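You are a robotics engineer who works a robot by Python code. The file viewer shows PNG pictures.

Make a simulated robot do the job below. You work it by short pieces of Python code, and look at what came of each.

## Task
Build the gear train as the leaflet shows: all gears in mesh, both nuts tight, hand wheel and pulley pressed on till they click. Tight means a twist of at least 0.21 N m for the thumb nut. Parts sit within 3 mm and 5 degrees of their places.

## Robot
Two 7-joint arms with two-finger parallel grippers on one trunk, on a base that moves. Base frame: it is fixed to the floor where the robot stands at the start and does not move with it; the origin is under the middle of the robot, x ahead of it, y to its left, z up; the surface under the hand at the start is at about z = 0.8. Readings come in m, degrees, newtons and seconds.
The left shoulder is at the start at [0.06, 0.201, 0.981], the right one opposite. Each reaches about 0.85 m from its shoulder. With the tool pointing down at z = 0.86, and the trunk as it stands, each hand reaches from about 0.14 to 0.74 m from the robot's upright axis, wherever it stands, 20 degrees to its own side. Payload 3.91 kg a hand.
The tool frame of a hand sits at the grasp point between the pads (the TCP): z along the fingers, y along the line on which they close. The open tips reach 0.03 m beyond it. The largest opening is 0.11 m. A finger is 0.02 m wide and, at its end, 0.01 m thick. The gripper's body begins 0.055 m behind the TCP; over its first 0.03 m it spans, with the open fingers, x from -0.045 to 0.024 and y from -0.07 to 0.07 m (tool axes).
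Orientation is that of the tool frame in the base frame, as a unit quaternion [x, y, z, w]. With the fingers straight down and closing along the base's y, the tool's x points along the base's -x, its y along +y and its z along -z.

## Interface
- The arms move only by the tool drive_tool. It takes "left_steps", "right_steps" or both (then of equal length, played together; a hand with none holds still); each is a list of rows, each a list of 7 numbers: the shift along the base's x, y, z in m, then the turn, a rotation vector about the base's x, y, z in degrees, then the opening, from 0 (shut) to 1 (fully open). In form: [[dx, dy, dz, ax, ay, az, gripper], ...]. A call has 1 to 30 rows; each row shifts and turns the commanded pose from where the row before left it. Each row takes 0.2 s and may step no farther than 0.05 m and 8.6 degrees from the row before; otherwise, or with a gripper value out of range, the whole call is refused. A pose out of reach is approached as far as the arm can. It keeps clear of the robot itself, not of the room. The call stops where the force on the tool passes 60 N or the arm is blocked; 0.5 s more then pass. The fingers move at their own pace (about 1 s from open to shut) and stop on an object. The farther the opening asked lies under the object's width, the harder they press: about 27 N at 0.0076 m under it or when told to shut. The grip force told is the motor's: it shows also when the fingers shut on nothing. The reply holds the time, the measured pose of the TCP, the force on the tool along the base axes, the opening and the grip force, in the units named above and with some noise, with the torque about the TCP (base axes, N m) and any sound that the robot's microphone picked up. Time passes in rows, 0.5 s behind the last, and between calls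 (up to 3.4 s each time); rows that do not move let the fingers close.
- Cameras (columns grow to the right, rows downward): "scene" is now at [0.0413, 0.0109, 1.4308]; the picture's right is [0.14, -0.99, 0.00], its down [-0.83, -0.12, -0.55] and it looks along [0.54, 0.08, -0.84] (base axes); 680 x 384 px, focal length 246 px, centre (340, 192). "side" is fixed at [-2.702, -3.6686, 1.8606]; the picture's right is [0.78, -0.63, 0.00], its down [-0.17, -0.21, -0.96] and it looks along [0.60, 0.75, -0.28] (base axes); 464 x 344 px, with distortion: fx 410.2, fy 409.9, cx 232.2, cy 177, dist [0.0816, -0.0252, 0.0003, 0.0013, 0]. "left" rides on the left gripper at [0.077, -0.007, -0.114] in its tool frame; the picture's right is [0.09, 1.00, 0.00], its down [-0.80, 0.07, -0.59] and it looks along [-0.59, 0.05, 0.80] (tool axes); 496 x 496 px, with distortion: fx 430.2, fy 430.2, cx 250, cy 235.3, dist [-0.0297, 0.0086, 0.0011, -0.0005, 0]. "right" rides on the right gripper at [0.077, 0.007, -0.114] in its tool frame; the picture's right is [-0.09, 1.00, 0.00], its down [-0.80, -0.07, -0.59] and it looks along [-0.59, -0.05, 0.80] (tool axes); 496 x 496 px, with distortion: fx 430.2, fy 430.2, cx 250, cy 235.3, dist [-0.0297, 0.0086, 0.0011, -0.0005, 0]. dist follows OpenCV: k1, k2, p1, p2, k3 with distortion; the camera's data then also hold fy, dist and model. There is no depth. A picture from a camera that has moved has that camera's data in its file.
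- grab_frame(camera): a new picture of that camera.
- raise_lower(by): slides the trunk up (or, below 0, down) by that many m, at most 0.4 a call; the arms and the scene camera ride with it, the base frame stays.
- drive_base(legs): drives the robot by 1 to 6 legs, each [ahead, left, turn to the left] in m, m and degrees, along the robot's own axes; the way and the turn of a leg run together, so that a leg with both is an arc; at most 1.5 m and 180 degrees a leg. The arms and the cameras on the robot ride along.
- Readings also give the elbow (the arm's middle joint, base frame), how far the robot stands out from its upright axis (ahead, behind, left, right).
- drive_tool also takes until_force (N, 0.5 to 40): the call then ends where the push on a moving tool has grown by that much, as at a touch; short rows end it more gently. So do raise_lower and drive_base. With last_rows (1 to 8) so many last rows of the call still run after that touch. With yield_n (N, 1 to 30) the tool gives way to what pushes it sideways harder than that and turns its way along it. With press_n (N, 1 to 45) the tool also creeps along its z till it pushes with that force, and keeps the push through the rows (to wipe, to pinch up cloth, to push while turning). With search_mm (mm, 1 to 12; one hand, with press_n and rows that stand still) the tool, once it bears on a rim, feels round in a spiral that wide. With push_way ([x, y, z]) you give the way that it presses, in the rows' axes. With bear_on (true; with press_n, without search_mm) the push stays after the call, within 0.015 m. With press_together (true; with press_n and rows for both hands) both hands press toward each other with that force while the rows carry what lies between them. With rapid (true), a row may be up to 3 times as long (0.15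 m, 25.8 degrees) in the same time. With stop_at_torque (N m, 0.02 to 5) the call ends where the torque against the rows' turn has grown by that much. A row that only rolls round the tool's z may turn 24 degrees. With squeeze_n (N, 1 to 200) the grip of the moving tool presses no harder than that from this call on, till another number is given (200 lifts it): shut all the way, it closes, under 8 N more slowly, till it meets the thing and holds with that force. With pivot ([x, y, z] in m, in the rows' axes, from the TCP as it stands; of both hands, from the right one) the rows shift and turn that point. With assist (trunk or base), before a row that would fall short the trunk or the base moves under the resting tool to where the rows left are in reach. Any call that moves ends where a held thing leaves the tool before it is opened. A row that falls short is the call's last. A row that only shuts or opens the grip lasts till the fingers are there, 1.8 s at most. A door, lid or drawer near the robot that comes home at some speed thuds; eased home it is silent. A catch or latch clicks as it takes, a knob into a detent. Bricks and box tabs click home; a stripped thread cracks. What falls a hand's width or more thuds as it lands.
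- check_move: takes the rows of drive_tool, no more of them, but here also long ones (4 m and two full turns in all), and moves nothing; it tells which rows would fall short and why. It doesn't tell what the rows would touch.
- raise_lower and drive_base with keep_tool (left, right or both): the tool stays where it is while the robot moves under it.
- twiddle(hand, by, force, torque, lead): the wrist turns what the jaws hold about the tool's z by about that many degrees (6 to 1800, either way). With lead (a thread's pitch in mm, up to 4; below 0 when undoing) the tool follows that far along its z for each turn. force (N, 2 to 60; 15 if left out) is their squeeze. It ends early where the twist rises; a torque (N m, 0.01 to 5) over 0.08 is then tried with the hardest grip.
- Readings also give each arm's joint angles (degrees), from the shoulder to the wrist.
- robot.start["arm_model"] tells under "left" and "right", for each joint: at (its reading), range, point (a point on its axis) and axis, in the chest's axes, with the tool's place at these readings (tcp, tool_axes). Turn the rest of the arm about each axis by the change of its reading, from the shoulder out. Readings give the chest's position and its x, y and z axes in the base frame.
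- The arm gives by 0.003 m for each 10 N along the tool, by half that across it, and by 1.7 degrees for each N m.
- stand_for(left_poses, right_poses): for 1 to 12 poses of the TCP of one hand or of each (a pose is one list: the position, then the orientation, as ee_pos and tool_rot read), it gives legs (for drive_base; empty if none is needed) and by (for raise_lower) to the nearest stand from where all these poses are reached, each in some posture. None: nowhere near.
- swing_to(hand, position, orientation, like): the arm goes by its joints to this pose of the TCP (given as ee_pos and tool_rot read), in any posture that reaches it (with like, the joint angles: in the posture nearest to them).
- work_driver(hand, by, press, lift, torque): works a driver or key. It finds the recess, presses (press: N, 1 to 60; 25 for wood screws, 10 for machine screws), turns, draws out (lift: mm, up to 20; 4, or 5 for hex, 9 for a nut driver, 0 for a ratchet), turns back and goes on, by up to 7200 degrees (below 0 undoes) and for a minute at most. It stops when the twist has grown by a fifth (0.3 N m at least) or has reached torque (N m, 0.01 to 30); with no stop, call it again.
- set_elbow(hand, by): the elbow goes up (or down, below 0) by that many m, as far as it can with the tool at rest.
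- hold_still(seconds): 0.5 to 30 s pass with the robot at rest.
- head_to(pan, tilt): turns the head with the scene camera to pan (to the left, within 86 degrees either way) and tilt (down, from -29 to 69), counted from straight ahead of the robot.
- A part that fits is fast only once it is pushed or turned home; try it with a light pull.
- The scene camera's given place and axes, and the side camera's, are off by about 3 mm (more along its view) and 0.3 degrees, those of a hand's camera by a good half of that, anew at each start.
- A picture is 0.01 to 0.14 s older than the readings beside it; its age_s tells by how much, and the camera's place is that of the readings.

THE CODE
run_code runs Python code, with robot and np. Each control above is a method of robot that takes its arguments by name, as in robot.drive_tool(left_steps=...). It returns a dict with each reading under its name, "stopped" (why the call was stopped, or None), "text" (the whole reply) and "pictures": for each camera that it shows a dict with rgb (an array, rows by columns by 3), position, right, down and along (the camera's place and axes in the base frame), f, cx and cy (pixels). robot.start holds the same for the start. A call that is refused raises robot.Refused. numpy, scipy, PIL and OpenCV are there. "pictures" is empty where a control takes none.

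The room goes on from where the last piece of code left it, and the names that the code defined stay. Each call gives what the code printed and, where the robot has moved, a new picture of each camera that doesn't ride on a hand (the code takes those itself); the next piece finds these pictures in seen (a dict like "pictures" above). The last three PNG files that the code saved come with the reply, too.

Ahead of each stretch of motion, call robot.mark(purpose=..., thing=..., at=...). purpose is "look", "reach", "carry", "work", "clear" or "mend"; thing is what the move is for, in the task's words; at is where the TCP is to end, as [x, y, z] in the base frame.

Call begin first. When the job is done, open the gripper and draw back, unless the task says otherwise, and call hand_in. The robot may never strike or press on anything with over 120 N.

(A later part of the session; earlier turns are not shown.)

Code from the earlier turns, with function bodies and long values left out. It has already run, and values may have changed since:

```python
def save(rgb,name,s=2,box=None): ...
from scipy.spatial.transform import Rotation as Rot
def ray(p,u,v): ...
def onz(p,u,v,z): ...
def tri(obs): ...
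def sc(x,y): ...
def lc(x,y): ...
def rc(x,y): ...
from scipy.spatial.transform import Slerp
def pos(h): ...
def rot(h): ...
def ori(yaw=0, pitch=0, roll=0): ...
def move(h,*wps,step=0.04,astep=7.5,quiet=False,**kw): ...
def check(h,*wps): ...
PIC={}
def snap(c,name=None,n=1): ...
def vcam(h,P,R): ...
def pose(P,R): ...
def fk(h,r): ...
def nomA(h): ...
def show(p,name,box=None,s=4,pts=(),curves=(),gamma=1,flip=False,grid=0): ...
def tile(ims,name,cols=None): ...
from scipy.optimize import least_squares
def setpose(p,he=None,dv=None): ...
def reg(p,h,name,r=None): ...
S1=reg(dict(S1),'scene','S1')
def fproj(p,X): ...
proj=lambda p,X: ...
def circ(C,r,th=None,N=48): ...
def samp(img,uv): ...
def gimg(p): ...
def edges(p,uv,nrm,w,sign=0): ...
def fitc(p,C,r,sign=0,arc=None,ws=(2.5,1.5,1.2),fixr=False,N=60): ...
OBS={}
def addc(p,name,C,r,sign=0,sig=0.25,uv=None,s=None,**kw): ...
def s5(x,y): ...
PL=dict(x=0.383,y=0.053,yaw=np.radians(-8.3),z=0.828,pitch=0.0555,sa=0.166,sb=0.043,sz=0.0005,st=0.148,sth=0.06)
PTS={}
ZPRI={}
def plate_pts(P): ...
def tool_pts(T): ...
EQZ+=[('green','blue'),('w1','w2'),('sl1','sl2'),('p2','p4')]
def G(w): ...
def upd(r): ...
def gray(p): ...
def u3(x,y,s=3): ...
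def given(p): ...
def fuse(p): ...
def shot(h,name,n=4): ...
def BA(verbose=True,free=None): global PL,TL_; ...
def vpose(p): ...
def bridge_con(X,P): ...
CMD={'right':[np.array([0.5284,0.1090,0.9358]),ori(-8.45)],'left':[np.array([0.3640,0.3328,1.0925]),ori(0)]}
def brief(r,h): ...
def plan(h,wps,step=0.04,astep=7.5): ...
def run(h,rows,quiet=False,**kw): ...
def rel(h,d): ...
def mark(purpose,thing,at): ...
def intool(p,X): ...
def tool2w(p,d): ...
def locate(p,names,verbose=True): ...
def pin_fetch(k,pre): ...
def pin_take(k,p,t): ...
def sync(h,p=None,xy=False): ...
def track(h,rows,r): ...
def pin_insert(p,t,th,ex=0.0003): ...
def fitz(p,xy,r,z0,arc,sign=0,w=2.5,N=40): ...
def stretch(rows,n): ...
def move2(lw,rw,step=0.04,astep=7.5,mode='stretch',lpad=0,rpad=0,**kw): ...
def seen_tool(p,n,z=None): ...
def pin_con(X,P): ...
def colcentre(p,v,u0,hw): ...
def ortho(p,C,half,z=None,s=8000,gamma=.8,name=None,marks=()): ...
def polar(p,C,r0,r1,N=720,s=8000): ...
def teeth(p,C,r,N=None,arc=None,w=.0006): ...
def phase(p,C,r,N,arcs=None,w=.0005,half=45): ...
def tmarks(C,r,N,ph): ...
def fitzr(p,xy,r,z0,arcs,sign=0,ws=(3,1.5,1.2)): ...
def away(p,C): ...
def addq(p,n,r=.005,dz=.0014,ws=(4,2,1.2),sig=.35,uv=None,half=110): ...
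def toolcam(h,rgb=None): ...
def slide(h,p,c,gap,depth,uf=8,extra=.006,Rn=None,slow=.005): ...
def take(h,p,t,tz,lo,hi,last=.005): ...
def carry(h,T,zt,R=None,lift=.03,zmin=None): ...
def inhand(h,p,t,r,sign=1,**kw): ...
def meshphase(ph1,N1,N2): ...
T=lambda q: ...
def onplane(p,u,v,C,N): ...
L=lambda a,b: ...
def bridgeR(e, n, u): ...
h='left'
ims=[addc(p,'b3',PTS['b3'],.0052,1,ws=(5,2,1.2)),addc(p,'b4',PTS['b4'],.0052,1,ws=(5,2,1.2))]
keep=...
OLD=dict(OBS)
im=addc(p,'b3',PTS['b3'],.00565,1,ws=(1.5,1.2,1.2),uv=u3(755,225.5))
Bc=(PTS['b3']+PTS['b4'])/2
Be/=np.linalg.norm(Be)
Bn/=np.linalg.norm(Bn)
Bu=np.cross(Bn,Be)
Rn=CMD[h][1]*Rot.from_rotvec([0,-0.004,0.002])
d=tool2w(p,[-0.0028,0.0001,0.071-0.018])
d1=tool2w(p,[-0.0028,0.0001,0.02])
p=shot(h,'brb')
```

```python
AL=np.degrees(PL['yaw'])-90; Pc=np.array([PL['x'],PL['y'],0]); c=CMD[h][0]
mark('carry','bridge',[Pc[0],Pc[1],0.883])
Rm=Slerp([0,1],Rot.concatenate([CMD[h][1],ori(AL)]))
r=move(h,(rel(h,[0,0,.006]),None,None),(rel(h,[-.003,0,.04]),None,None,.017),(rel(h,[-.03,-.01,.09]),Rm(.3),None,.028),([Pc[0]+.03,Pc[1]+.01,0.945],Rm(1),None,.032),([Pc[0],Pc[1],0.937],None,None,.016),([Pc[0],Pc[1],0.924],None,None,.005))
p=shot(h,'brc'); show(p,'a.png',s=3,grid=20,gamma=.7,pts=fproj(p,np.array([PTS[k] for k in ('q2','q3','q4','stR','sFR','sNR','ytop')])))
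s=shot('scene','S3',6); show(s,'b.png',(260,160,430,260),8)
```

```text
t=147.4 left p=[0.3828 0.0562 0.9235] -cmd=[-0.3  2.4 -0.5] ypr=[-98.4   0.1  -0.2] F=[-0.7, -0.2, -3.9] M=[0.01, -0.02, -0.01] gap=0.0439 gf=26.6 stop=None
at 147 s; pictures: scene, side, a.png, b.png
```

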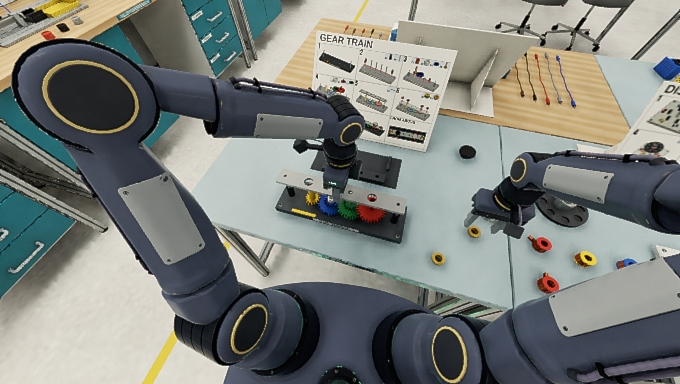

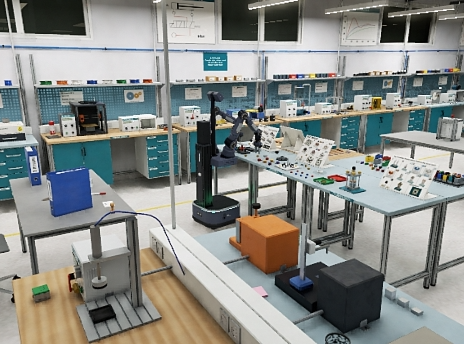

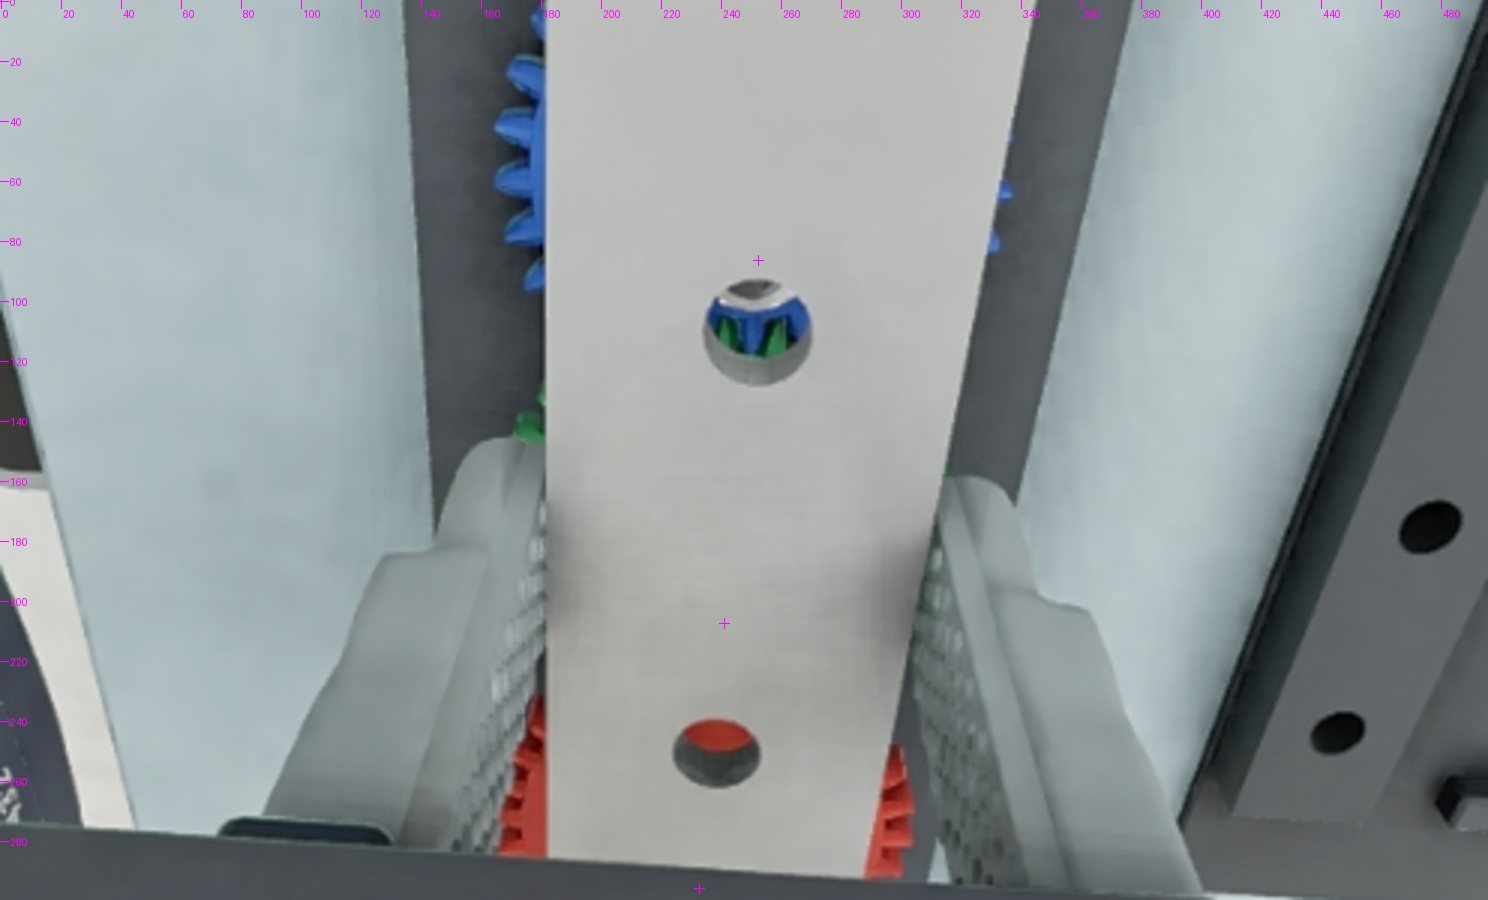

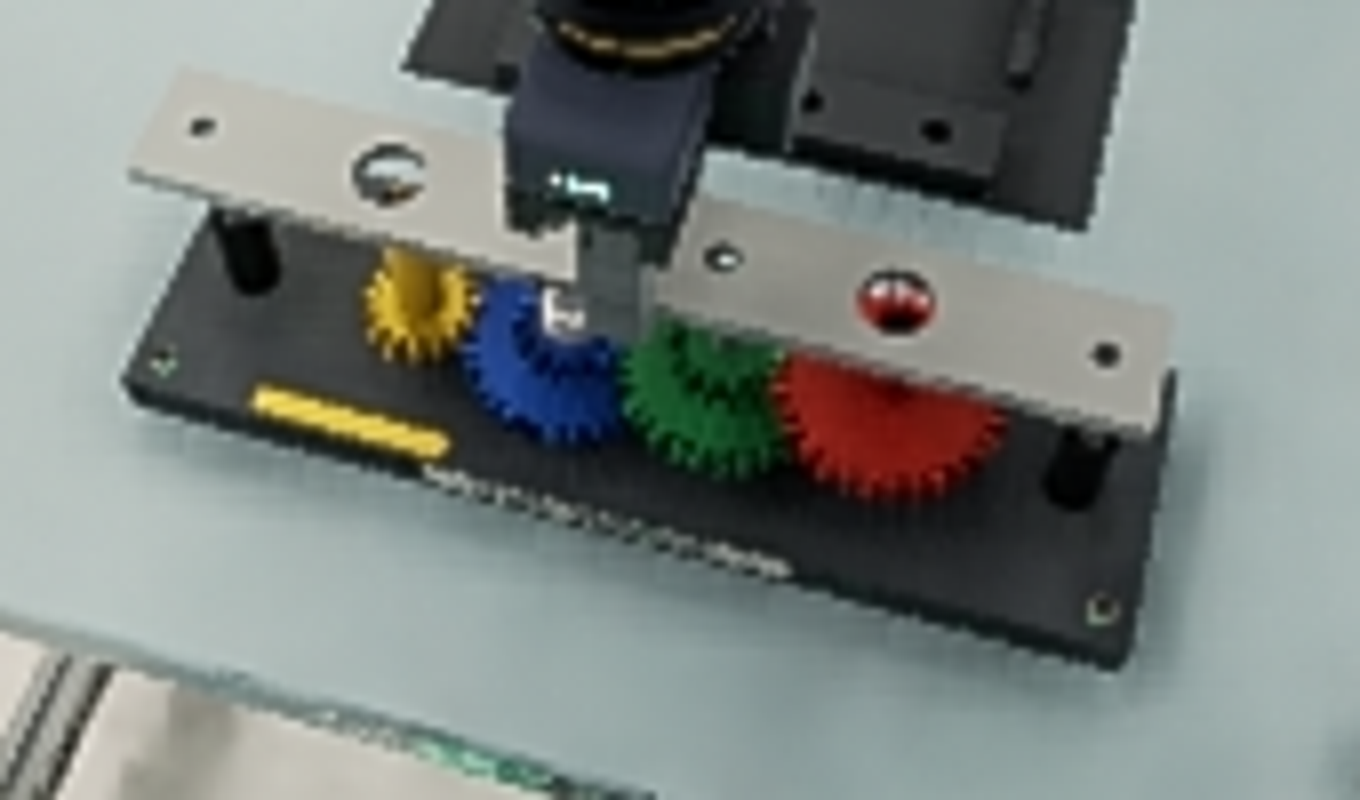

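```python
Pe=np.array([-np.sin(PL['yaw']),np.cos(PL['yaw']),0]); Pn=np.array([np.cos(PL['yaw']),np.sin(PL['yaw']),0]); P0=np.array([PL['x'],PL['y'],PL['z']])
def linepts(p,A,B,w=4,sign=0,N=40):
    X=np.linspace(A,B,N); uv=fproj(p,X); t=np.gradient(uv,axis=0); n=np.stack([t[:,1],-t[:,0]],1); n/=np.linalg.norm(n,axis=1)[:,None]
    E,m=edges(p,uv,n,w,sign); E,m=edges(p,E,n,1.5,sign); ok=(m>.5*np.median(m))&(E[:,1]>2)&(E[:,0]>2)&(E[:,0]<493); return E[ok]
# plate's far edge in earlier located views
for v,e0,e1 in (('sl1c',.04,.11),('redc',-.05,.01),('yelc',-.01,.04),('orangc',-.04,0),('P4c',-.04,0)):
    q=PIC[v]; E=linepts(q,P0+.052*Pn+e0*Pe,P0+.052*Pn+e1*Pe,5); X=np.array([onz(q,*u,PL['z']) for u in E])-P0; print(v,np.median(X@Pn).round(5),np.std(X@Pn).round(5))
ims=[]
for k in range(1,5): PTS[f'k{k}']=np.array([*PTS[f'p{k}'][:2],0.819])
for v,ks in (('yelc',(1,2,3)),('redc',(2,3)),('sl1c',(2,)),('sl2c',(3,4)),('yela',(4,)),('sl2a',(1,)),('brc',(3,4))):
    for k in ks: print(v,k,(proj(PIC[v],PTS[f'k{k}'])*3).round())
```

```text
sl1c 0.05483 0.00034
redc 0.05476 0.00017
yelc 0.05465 0.00051
orangc 0.05482 8e-05
P4c 0.05479 5e-05
yelc 1 [762. 805.]
yelc 2 [565. 818.]
yelc 3 [372. 831.]
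redc 2 [1217.  864.]
redc 3 [1006.  868.]
sl1c 2 [178. 802.]
sl2c 3 [1312.  809.]
sl2c 4 [1103.  822.]
yela 4 [986. 555.]
sl2a 1 [246. 733.]
brc 3 [1430.  524.]
brc 4 [1338.  730.]
at 147 s; pictures: none, as the robot has not moved
```

```python
ims=[]
for v,ks in (('yelc',(1,3,4)),('redc',(1,2)),('sl1c',(2,)),('sl2c',(3,4))):
    for k in ks: ims.append(addc(PIC[v],f'k{k}',PTS[f'k{k}'],.0055,1,ws=(3,2,1.2)))
ims.append(addc(PIC['yela'],'k4',PTS['k4'],.0055,1,ws=(3,2,1.2),uv=u3(1260,539)))
print(proj(PIC['yela'],np.array([PTS['k3'],PTS['k4']]))*3)
tile(ims,'a.png',5)
```

```text
yelc k1 C=[0.5281 0.1079 0.819 ] d=10.79 rms=0.09
yelc k3 C=[0.5132 0.0089 0.819 ] d=10.73 rms=0.10
yelc k4 C=[ 0.5057 -0.0405  0.819 ] d=10.77 rms=0.09
redc k1 C=[0.5286 0.1094 0.819 ] d=11.11 rms=0.11
redc k2 C=[0.5213 0.0596 0.819 ] d=11.15 rms=0.10
sl1c k2 C=[0.521  0.0586 0.819 ] d=11.09 rms=0.07
sl2c k3 C=[0.5137 0.0099 0.819 ] d=10.90 rms=0.13
sl2c k4 C=[ 0.5064 -0.0398  0.819 ] d=10.89 rms=0.08
yela k4 C=[0.5133 0.0096 0.819 ] d=11.25 rms=0.11
[[1256.4405  536.5789]
 [ 986.2979  554.9714]]
at 147 s; pictures: a.png
```

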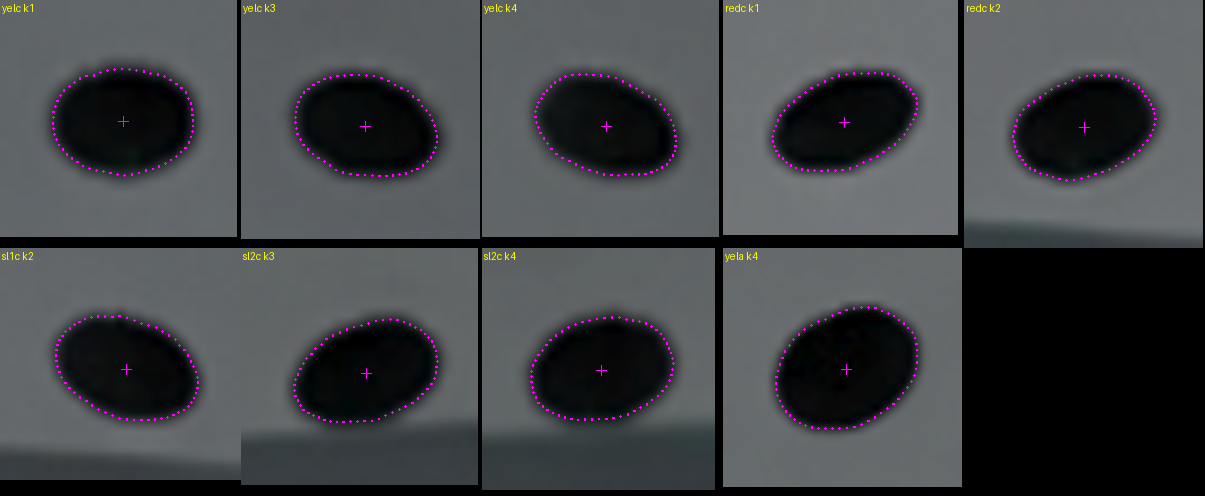

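```python
OBS[('yela','k3')]=OBS.pop(('yela','k4'))
for k in range(1,5): ZPRI[f'k{k}']=(PL['z'],.001)
EQZ+=[('k1','k2'),('k2','k3'),('k3','k4')]
BA(free=['k1','k2','k3','k4'])
Pe=np.array([-np.sin(PL['yaw']),np.cos(PL['yaw']),0]); Pn=np.array([np.cos(PL['yaw']),np.sin(PL['yaw']),0]); P0=np.array([PL['x'],PL['y'],PL['z']]); ZP=PL['z']
def edge_obs(p,rng):
    out=[]
    for s,(e0,e1) in rng:
        out.append((s,linepts(p,P0+s*.0548*Pn+e0*Pe,P0+s*.0548*Pn+e1*Pe,5)))
    return out
def locate2(p,names,EO):
    X=np.array([PTS[n] for n in names]); O=np.array([OBS[(p['name'],n)] for n in names])
    def f(dv):
        setpose(p,None,dv); r=[((fproj(p,X)-O[:,:2])/O[:,2:]).ravel()] if names else []
        for s,E in EO: r.append(np.array([(onz(p,*u,ZP)-P0)@Pn-s*.0548 for u in E])/.00012/np.sqrt(len(E)/3))
        return np.concatenate(r+[dv[:3]/.001,dv[3:]/np.radians(.1)])
    s=least_squares(f,np.zeros(6),x_scale=1e-3,loss='soft_l1',f_scale=2); p['dv']=s.x; f(s.x)
    print('loc',p['name'],'dv',(s.x[:3]*1e3).round(1),np.degrees(s.x[3:]).round(2),'res',(fproj(p,X)-O[:,:2]).round(1).tolist() if names else '','true-cmd',((vpose(p)[0]-p['cmd'])*1e3).round(1),'cost',round(s.cost,1))
def bridge_in_hand(p):
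    q=toolcam('left',p['rgb']); z0=0.018
    C3,_,_,_=fitc(q,onz(q,252.3,110.3,z0),.00565,1,ws=(1.5,1.2,1.2),arc=[(-60,60),(60,300)]); C4,_,_,_=fitc(q,onz(q,238.5,250.6,z0),.00565,1,ws=(1.5,1.2,1.2)); U=[proj(q,C3),proj(q,C4)]
    EE=[(s,linepts(q,[.058,s*.0222,z0],[.022,s*.0222,z0],3)) for s in (-1,1)]+[(s,linepts(q,[-.025,s*.0222,z0],[-.04,s*.0222,z0],3,N=12)) for s in (-1,1)]
    def f(x):
        R=Rot.from_rotvec(x[3:6]); e,n,u=R.apply(np.eye(3)); C=x[:3]
        r=[(fproj(q,np.array([C+e*PL['pitch']/2,C-e*PL['pitch']/2]))-U).ravel()/.2]
        for s,E in EE: r.append(np.array([(onplane(q,*w,C,u)-C)@n-s*x[6] for w in E])/.00008/np.sqrt(len(E)/3))
        return np.concatenate(r+[[x[3]/.005,x[4]/.01]])
    s=least_squares(f,[0,0,z0,0,0,0,.0222],x_scale=1e-3,loss='soft_l1',f_scale=2); sd=np.sqrt(np.diag(np.linalg.inv(s.jac.T@s.jac)))
    print('bridge in hand',(s.x[:3]*1e3).round(2),np.degrees(s.x[3:6]).round(2),round(s.x[6]*2e3,2),'sd',(sd[:3]*1e3).round(2),np.degrees(sd[3:6]).round(2),'cost',round(s.cost,1)); return s.x[:3],Rot.from_rotvec(s.x[3:6]),[E for _,E in EE]
def bridge_err(p,Cb,Rb):
    P,R=vpose(p); C=P+R.apply(Cb); e=(R*Rb).apply([1,0,0])
    for nm,s in (('L',1),('C',0),('R',-1)):
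        X=C+s*PL['st']*e-(P0+s*PL['st']*Pe); print(nm,'n',round(X@Pn*1e3,2),'e',round(X@Pe*1e3,2),'top z',round(X[2]+ZP,4))
    return C,e
p=PIC['brc']
ims=[addc(p,'k3',PTS['k3'],.0055,1,ws=(3,2,1.2)),addc(p,'k4',PTS['k4'],.0055,1,ws=(3,2,1.2))]
EO=edge_obs(p,[(-1,(.047,-.015)),(1,(.047,-.015))]); locate2(p,['k3','k4'],EO)
Cb,Rb,EE=bridge_in_hand(p); bridge_in_hand(PIC['brb']); C,e=bridge_err(p,Cb,Rb)
Wt=np.array([*PTS['q2'][:2],.8557])
show(p,'a.png',s=3,curves=[E for _,E in EO]+EE+[fproj(p,circ(Wt,.0099))],gamma=.7)
s=PIC['S3']; show(s,'b.png',(260,160,430,260),8,pts=fproj(s,np.array([C+k*e for k in (-.1501,-.0843,-.0281,.0843,.1501)]+[PTS['sNL'],PTS['sNR']])))
```

```text
cost 39.6 n 490
left [0.89 1.94 0.42] [-0.02  0.07 -0.11] sd [0.38 0.16 0.49] [0.05 0.07 0.05]
right [ 1.2  -0.27 -0.29] [ 0.    0.04 -0.01] sd [0.38 0.17 0.49] [0.05 0.07 0.05]
scene [-0.9  -2.46 -4.  ] [-0.08  0.26 -0.19] sd [1.76 2.05 1.8 ] [0.14 0.17 0.1 ]
plate {'x': (0.3831, 0.0004), 'y': (0.0537, 0.0002), 'yaw': (-0.1478, 0.0008), 'z': (0.8192, 0.0005), 'pitch': (0.0563, 0.0001), 'sa': (0.168, 0.0002), 'sb': (0.043, 0.0001), 'sz': (0.0026, 0.0002), 'st': (0.1501, 0.0002), 'sth': (0.0657, 0.0003)}
tool {'w': 0.0097, 'z': 0.0294, 'g': 0.0556, 'sx': 0.0236, 'sy': 0.0251, 'sz': -0.0644}
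  k1 [0.5274 0.1083 0.8197] [0.5 0.3 0.5]
  k3 [0.5127 0.0094 0.8196] [0.4 0.3 0.4]
  k4 [ 0.5054 -0.04    0.8196] [0.5 0.3 0.4]
  k2 [0.5202 0.059  0.8196] [0.5 0.3 0.4]
brc k3 C=[0.5121 0.0091 0.8196] d=11.34 rms=0.10
brc k4 C=[ 0.5047 -0.0402  0.8196] d=11.17 rms=0.08
loc brc dv [ 0.8  0.  -0.5] [-0.03 -0.03  0.02] res [[0.0, -0.1], [0.0, 0.1]] true-cmd [ 0.7  2.4 -0.5] cost 1.4
bridge in hand [ 1.56 -0.04 17.67] [-0.15 -0.04  0.12] 44.33 sd [0.2  0.03 0.39] [0.29 0.2  0.04] cost 7.2
bridge in hand [ 1.57 -0.04 17.59] [-0.15 -0.06  0.13] 44.21 sd [0.2  0.03 0.38] [0.29 0.2  0.04] cost 2.6
L n 0.41 e 4.11 top z 0.9059
C n 0.25 e 4.11 top z 0.9059
R n 0.1 e 4.11 top z 0.9059
at 147 s; pictures: a.png, b.png
```

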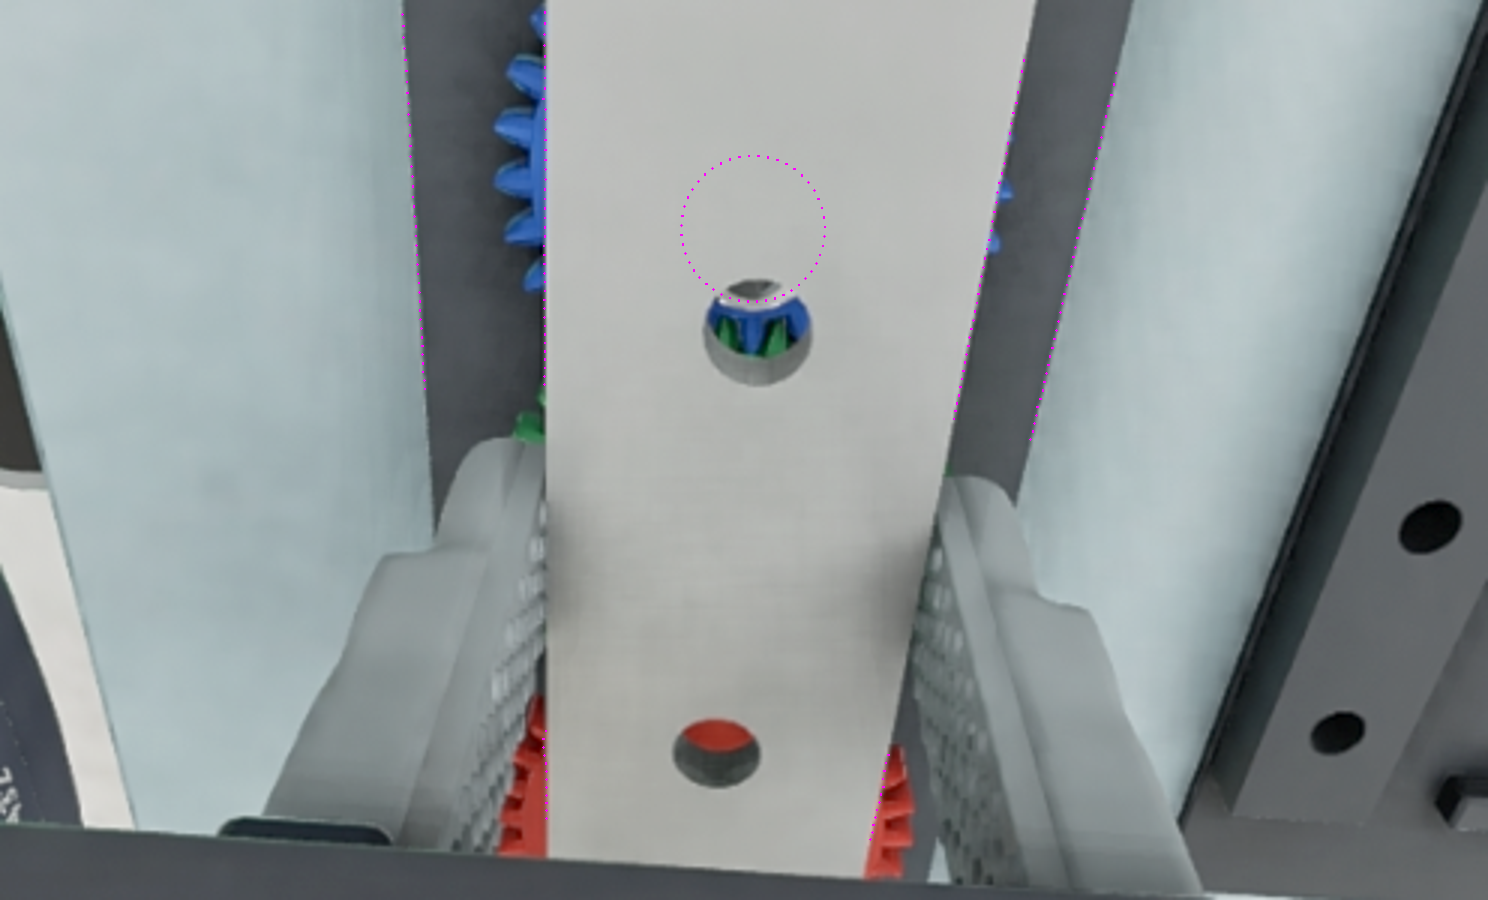

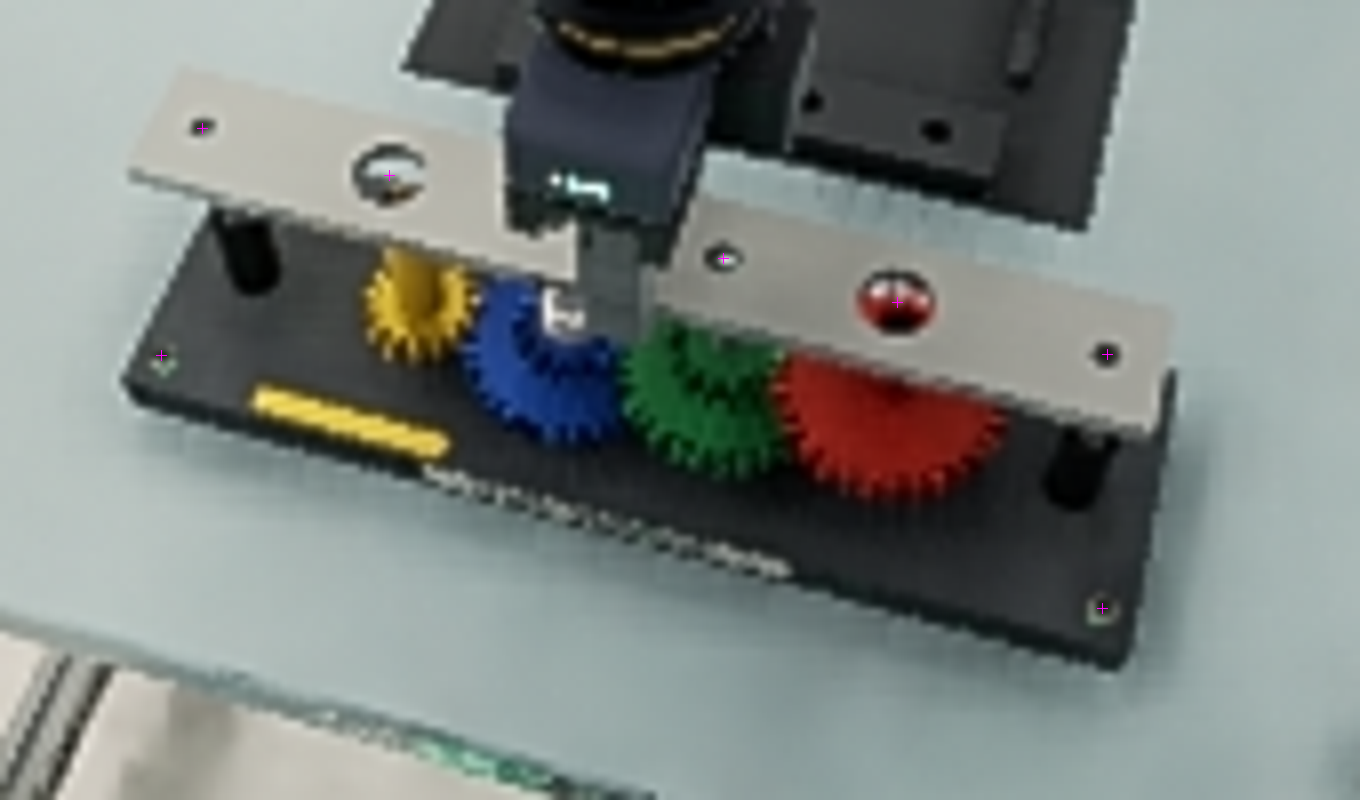

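```python
d=-0.0043*Pe-0.00025*Pn
r=move(h,(rel(h,d+[0,0,-.003]),None,None,.003),(rel(h,d+[0,0,-.0105]),None,None,.0026),until_force=4)
p=shot(h,'brd')
ims=[addc(p,'k3',PTS['k3'],.0055,1,ws=(4,2,1.2)),addc(p,'k4',PTS['k4'],.0055,1,ws=(4,2,1.2))]
EO=edge_obs(p,[(-1,(.043,-.015)),(1,(.043,-.015))]); locate2(p,['k3','k4'],EO)
Cb,Rb,EE=bridge_in_hand(p); C,e=bridge_err(p,Cb,Rb)
show(p,'a.png',s=3,curves=[E for _,E in EO]+EE+[fproj(p,circ(Wt,.0099)),fproj(p,circ(PTS['q2']-[0,0,.0014],.005))],gamma=.7)
s=shot('scene','S4',6); show(s,'b.png',(260,160,430,260),8)
```

```text
t=148.7 left p=[0.3832 0.0517 0.9143] -cmd=[0.9 2.2 0.8] ypr=[-98.4   0.1  -0.2] F=[0.8, 0.7, -2.3] M=[0.03, -0.01, 0.01] gap=0.0439 gf=26.8 stop=None
brd k3 C=[0.5134 0.009  0.8196] d=11.33 rms=0.10
brd k4 C=[ 0.506  -0.0405  0.8196] d=11.27 rms=0.12
loc brd dv [-0.2  0.1 -0.6] [-0.01  0.    0.01] res [[-0.0, -0.0], [0.0, 0.0]] true-cmd [1.4 1.7 0.5] cost 0.7
bridge in hand [ 1.57 -0.03 17.63] [-0.16  0.03  0.1 ] 44.29 sd [0.2  0.03 0.39] [0.29 0.2  0.04] cost 13.2
L n 0.9 e -0.78 top z 0.8965
C n 0.77 e -0.78 top z 0.8964
R n 0.63 e -0.78 top z 0.8963
at 149 s; pictures: scene, side, a.png, b.png
```

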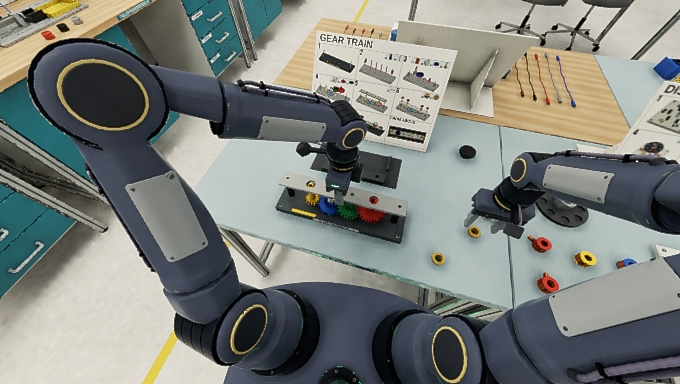

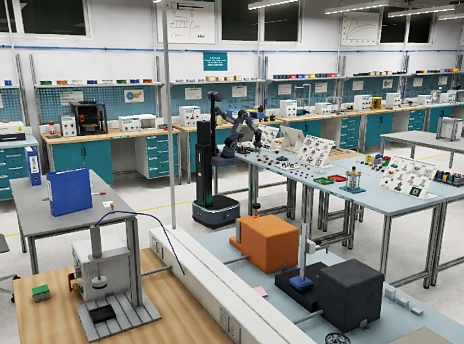

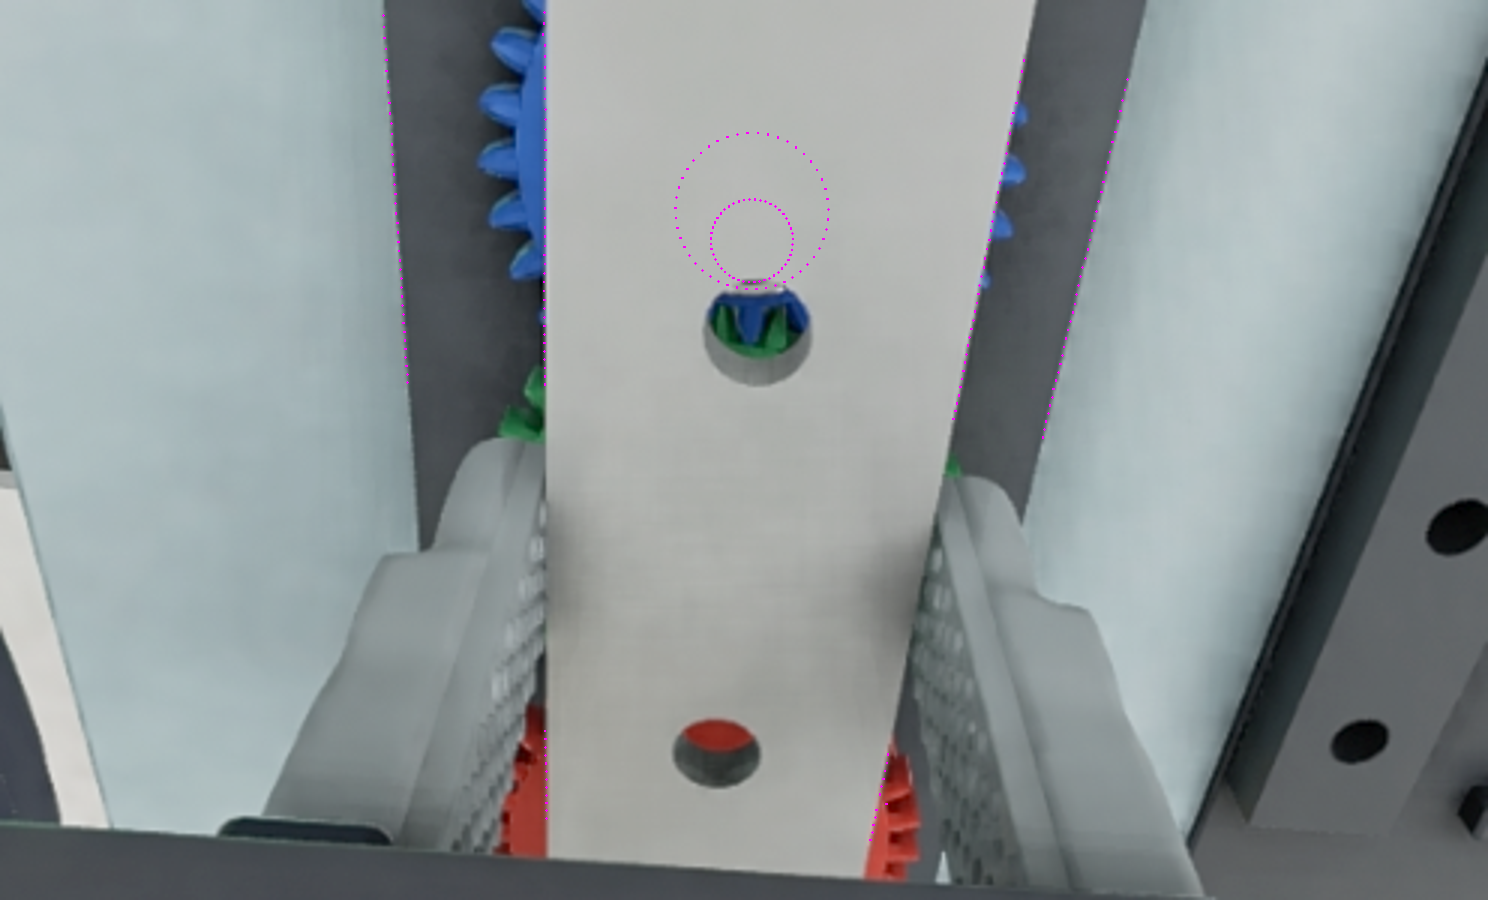

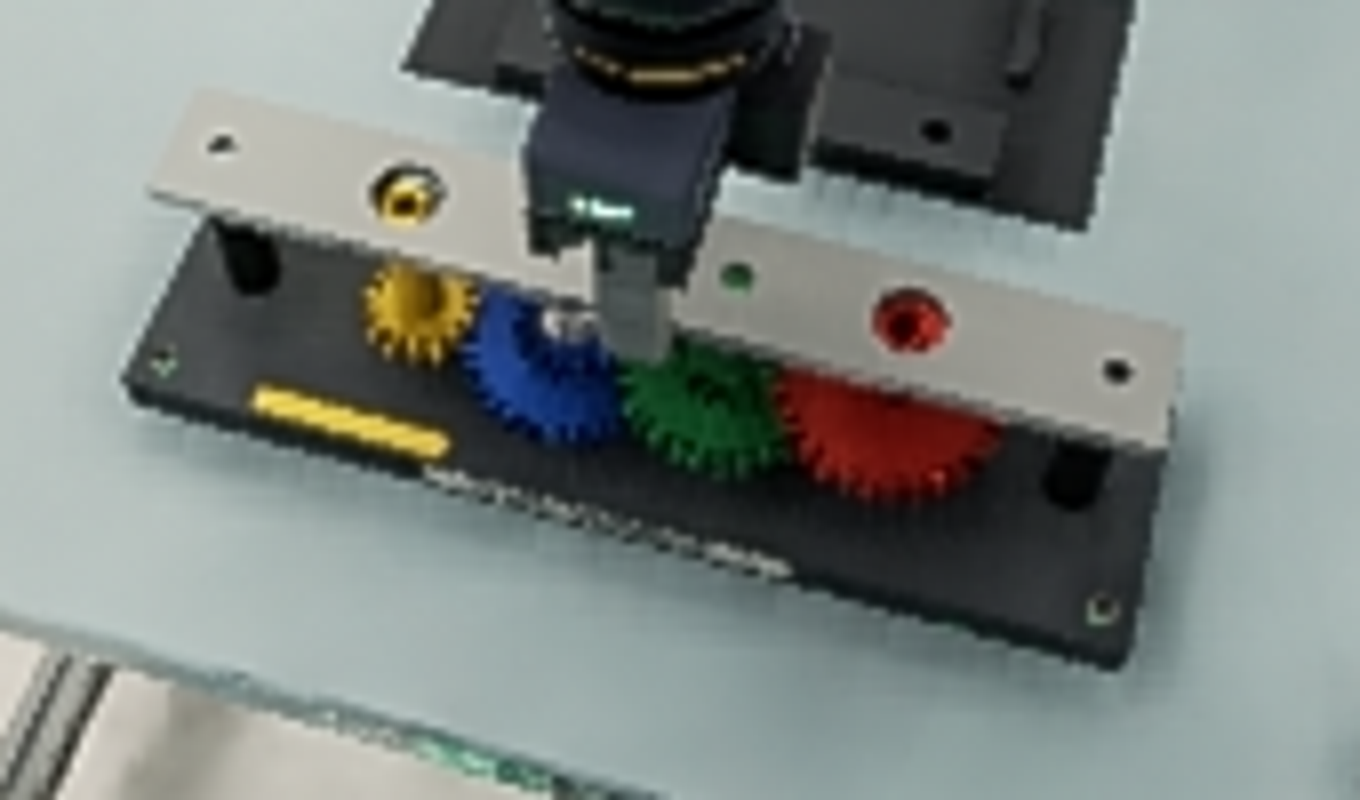

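```python
d=0.0004*Pe-0.00065*Pn
r=move(h,(rel(h,d+[0,0,-.002]),None,None,.003),(rel(h,d+[0,0,-.011]),None,None,.0019),until_force=3)
def brcheck(n,e0=.038):
    p=shot(h,n); names=[]
    for k in ('k3','k4'):
        if proj(p,PTS[k])[0]<478: addc(p,k,PTS[k],.0055,1,ws=(4,2,1.2)); names.append(k)
    EO=edge_obs(p,[(-1,(e0,-.01)),(1,(e0,-.01))]); locate2(p,names,EO)
    Cb,Rb,EE=bridge_in_hand(p); C,e=bridge_err(p,Cb,Rb)
    show(p,'a.png',s=2,curves=[E for _,E in EO]+EE+[fproj(p,circ(PTS['q2']-[0,0,.0014],.005))],gamma=.7)
    s=shot('scene','S4',6); show(s,'b.png',(260,160,430,260),8); return p
p=brcheck('bre')
```

```text
t=150.2 left p=[0.3808 0.0517 0.9026] -cmd=[-0.9  1.7  0.1] ypr=[-98.4  -0.1  -0.1] F=[-0.6, 0.4, -2.4] M=[-0.01, 0.0, -0.04] gap=0.0439 gf=26.9 stop=None
bre k4 C=[ 0.505  -0.0415  0.8196] d=11.32 rms=0.11
loc bre dv [ 1.   0.8 -0.6] [ 0.05  0.02 -0.02] res [[-0.1, -0.1]] true-cmd [0.8 1.8 0.5] cost 1.5
bridge in hand [ 1.6  -0.04 17.53] [-0.15  0.05  0.12] 44.28 sd [0.2  0.03 0.39] [0.29 0.2  0.04] cost 4.4
L n -0.42 e -0.42 top z 0.8855
C n -0.52 e -0.42 top z 0.8855
R n -0.62 e -0.42 top z 0.8854
at 150 s; pictures: scene, side, a.png, b.png
```

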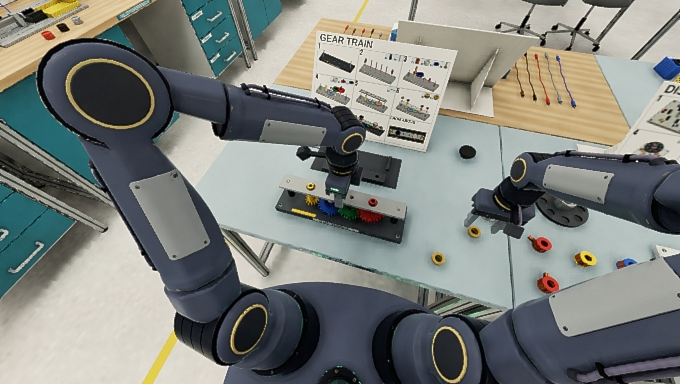

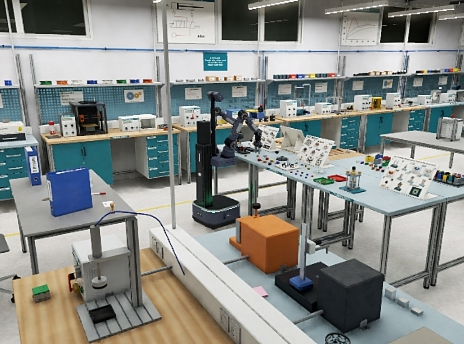

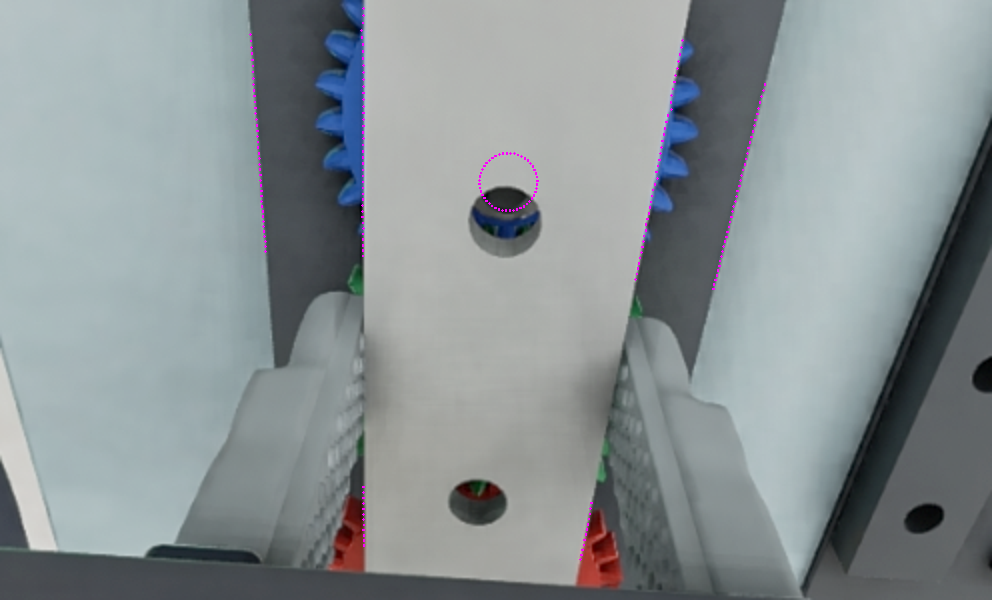

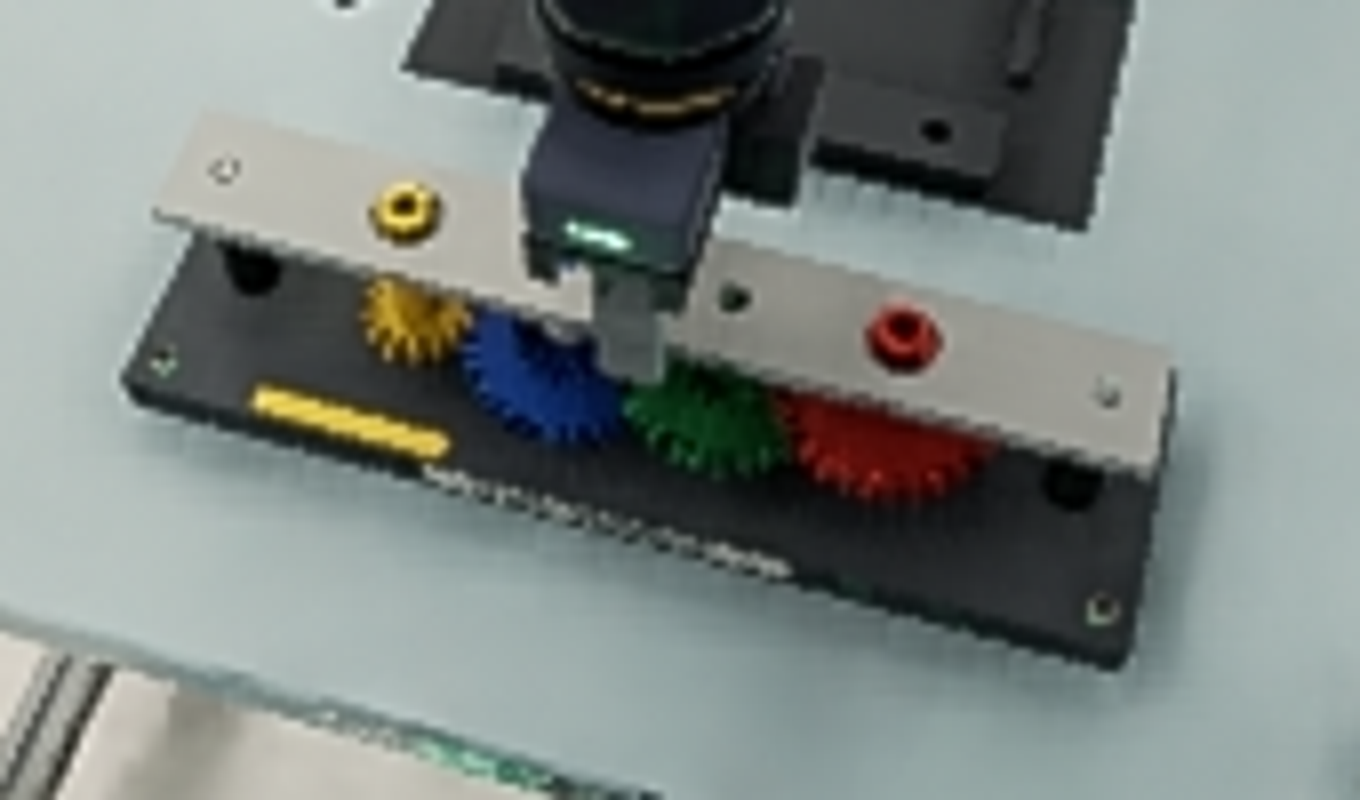

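```python
d=0.0003*Pe+0.0003*Pn
r=move(h,(rel(h,d+[0,0,-.005]),None,None,.003),(rel(h,d+[0,0,-.027]),None,None,.0025),until_force=9)
p=brcheck('brf',.032)
```

```text
t=152.8 left p=[0.3824 0.0518 0.8866] -cmd=[ 0.4  1.5 -0. ] ypr=[-98.4   0.2  -0.4] F=[-0.2, 0.5, -0.8] M=[-0.2, 0.07, 0.03] gap=0.0439 gf=26.2 stop=stopped in row 10 (left hand): the force on the tool changed by as much as was asked; the commanded pose now lies on the row's line, as far along as the tool got
   > stopped in row 10 (left hand): the force on the tool changed by as much as was asked; the commanded pose now lies on the row's line, as far along as the tool got
brf k4 C=[ 0.5055 -0.0413  0.8196] d=11.39 rms=0.14
loc brf dv [ 0.7 -0.  -1.5] [-0.02 -0.02  0.02] res [[0.0, 0.0]] true-cmd [ 0.5  0.9 -1.9] cost 1.7
bridge in hand [ 1.72  0.01 17.67] [ 0.16 -0.27  0.06] 44.32 sd [0.2  0.03 0.39] [0.29 0.2  0.04] cost 5.8
L n -0.39 e -0.85 top z 0.8668
C n -0.39 e -0.85 top z 0.867
R n -0.38 e -0.85 top z 0.8673
at 153 s; pictures: scene, side, a.png, b.png
```

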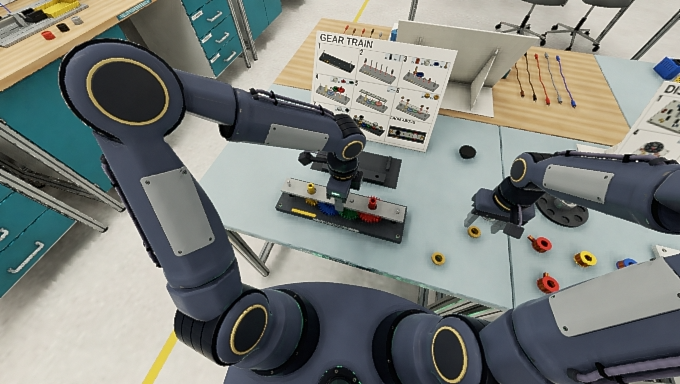

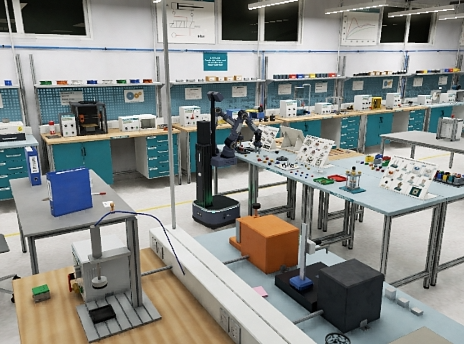

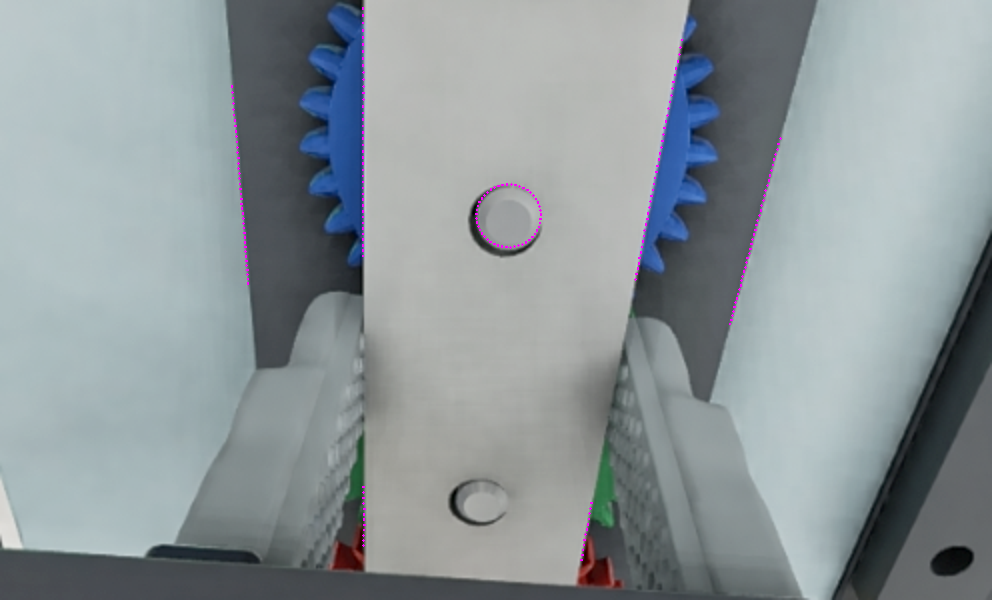

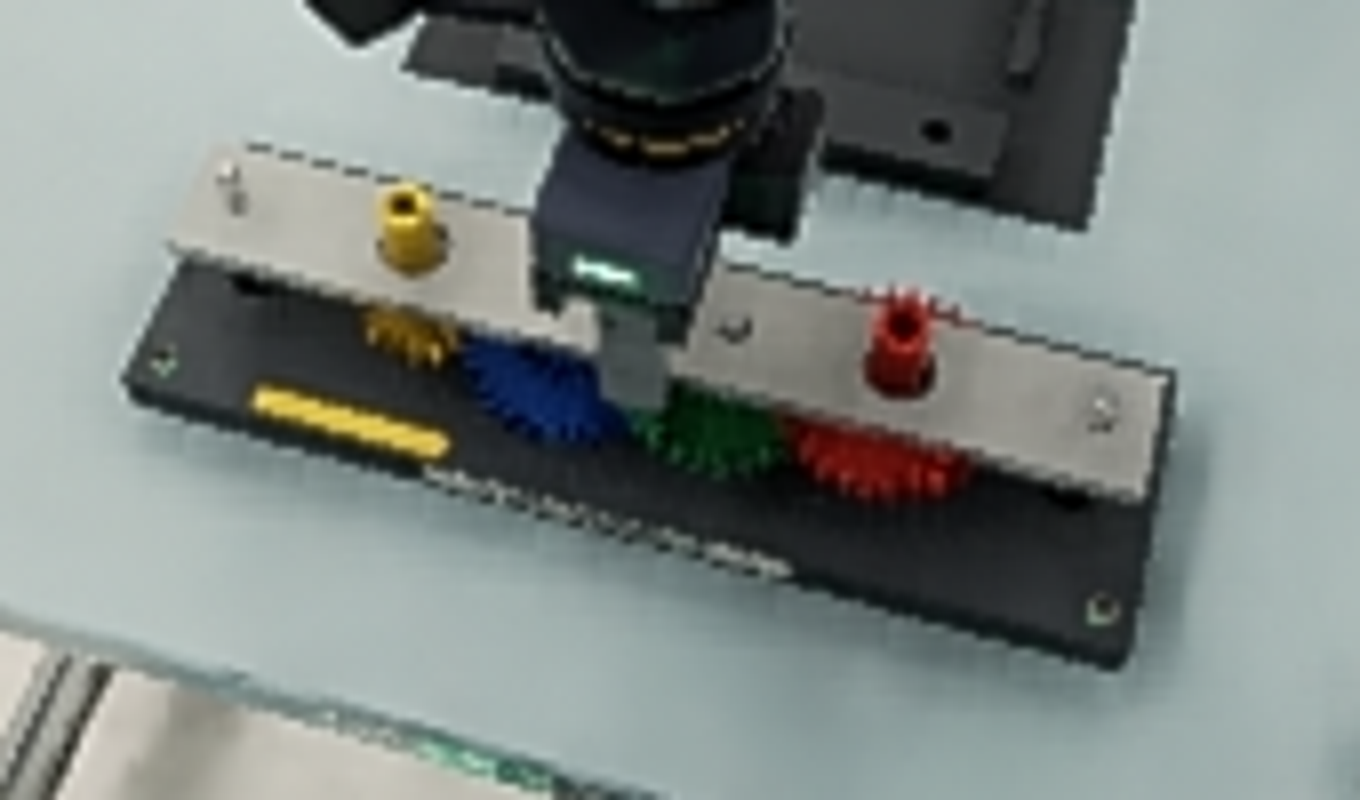

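```python
pu=PIC['bu1a']
for z in (.812,.814,.816):
    Co,ro,e,_=fitc(pu,onz(pu,*u3(761,435),z),.0165,0,arc=(-120,110),ws=(3,2,1.2)); Ci,ri,e2,_=fitc(pu,Co,.0098,1,ws=(3,2,1.2))
    print(z,Co,ro,Ci,ri,'flange bottom',fitz(pu,Co[:2],ro,z-.005,(140,205),1),'bore bottom',fitz(pu,Co[:2],ri,z-.014,(-45,30),1,w=3))
uv=proj(pu,Co); print(tri([(pu,*uv),(PIC['greena'],*OLD[('greena','bu1')][:2]),(S1,*OLD[('S1','bu1')][:2])]))
show(pu,'a.png',(205,90,305,190),9,gamma=.7,grid=10)
print('bu2',onz(S1,*OLD[('S1','bu2')][:2],.814),'nut1',onz(S1,*OLD[('S1','nut1')][:2],.814),'nut2',onz(S1,*OLD[('S1','nut2')][:2],.814),'wheel',onz(S1,*OLD[('S1','wheel')][:2],.825))
q=toolcam('left',PIC['brb']['rgb']); C3,_,_,_=fitc(q,onz(q,252.3,110.3,.0176),.00565,1,ws=(1.5,1.2,1.2)); print('bridge thickness',fitz(q,C3[:2],.00565,.026,(140,220),1)-.0176)
```

```text
0.812 [ 0.3635 -0.3125  0.812 ] 0.01614946956520828 [ 0.3637 -0.3126  0.812 ] 0.009418965363602191 flange bottom 0.8029921184077913 bore bottom 0.7976260488113489
0.814 [ 0.3626 -0.3123  0.814 ] 0.015961218412104457 [ 0.3628 -0.3124  0.814 ] 0.009309066996578663 flange bottom 0.8050910685007557 bore bottom 0.7997940998067158
0.816 [ 0.3617 -0.3121  0.816 ] 0.01577300744253008 [ 0.3619 -0.3122  0.816 ] 0.009199168515479516 flange bottom 0.8071282323739778 bore bottom 0.8019620929059592
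(array([ 0.3625, -0.3123,  0.8143]), [0.1, 0.3, 0.3])
bu2 [ 0.2735 -0.211   0.814 ] nut1 [0.6901 0.4213 0.814 ] nut2 [0.7634 0.2879 0.814 ] wheel [ 0.6446 -0.3272  0.825 ]
bridge thickness 0.008254170954773595
at 153 s; pictures: a.png
```

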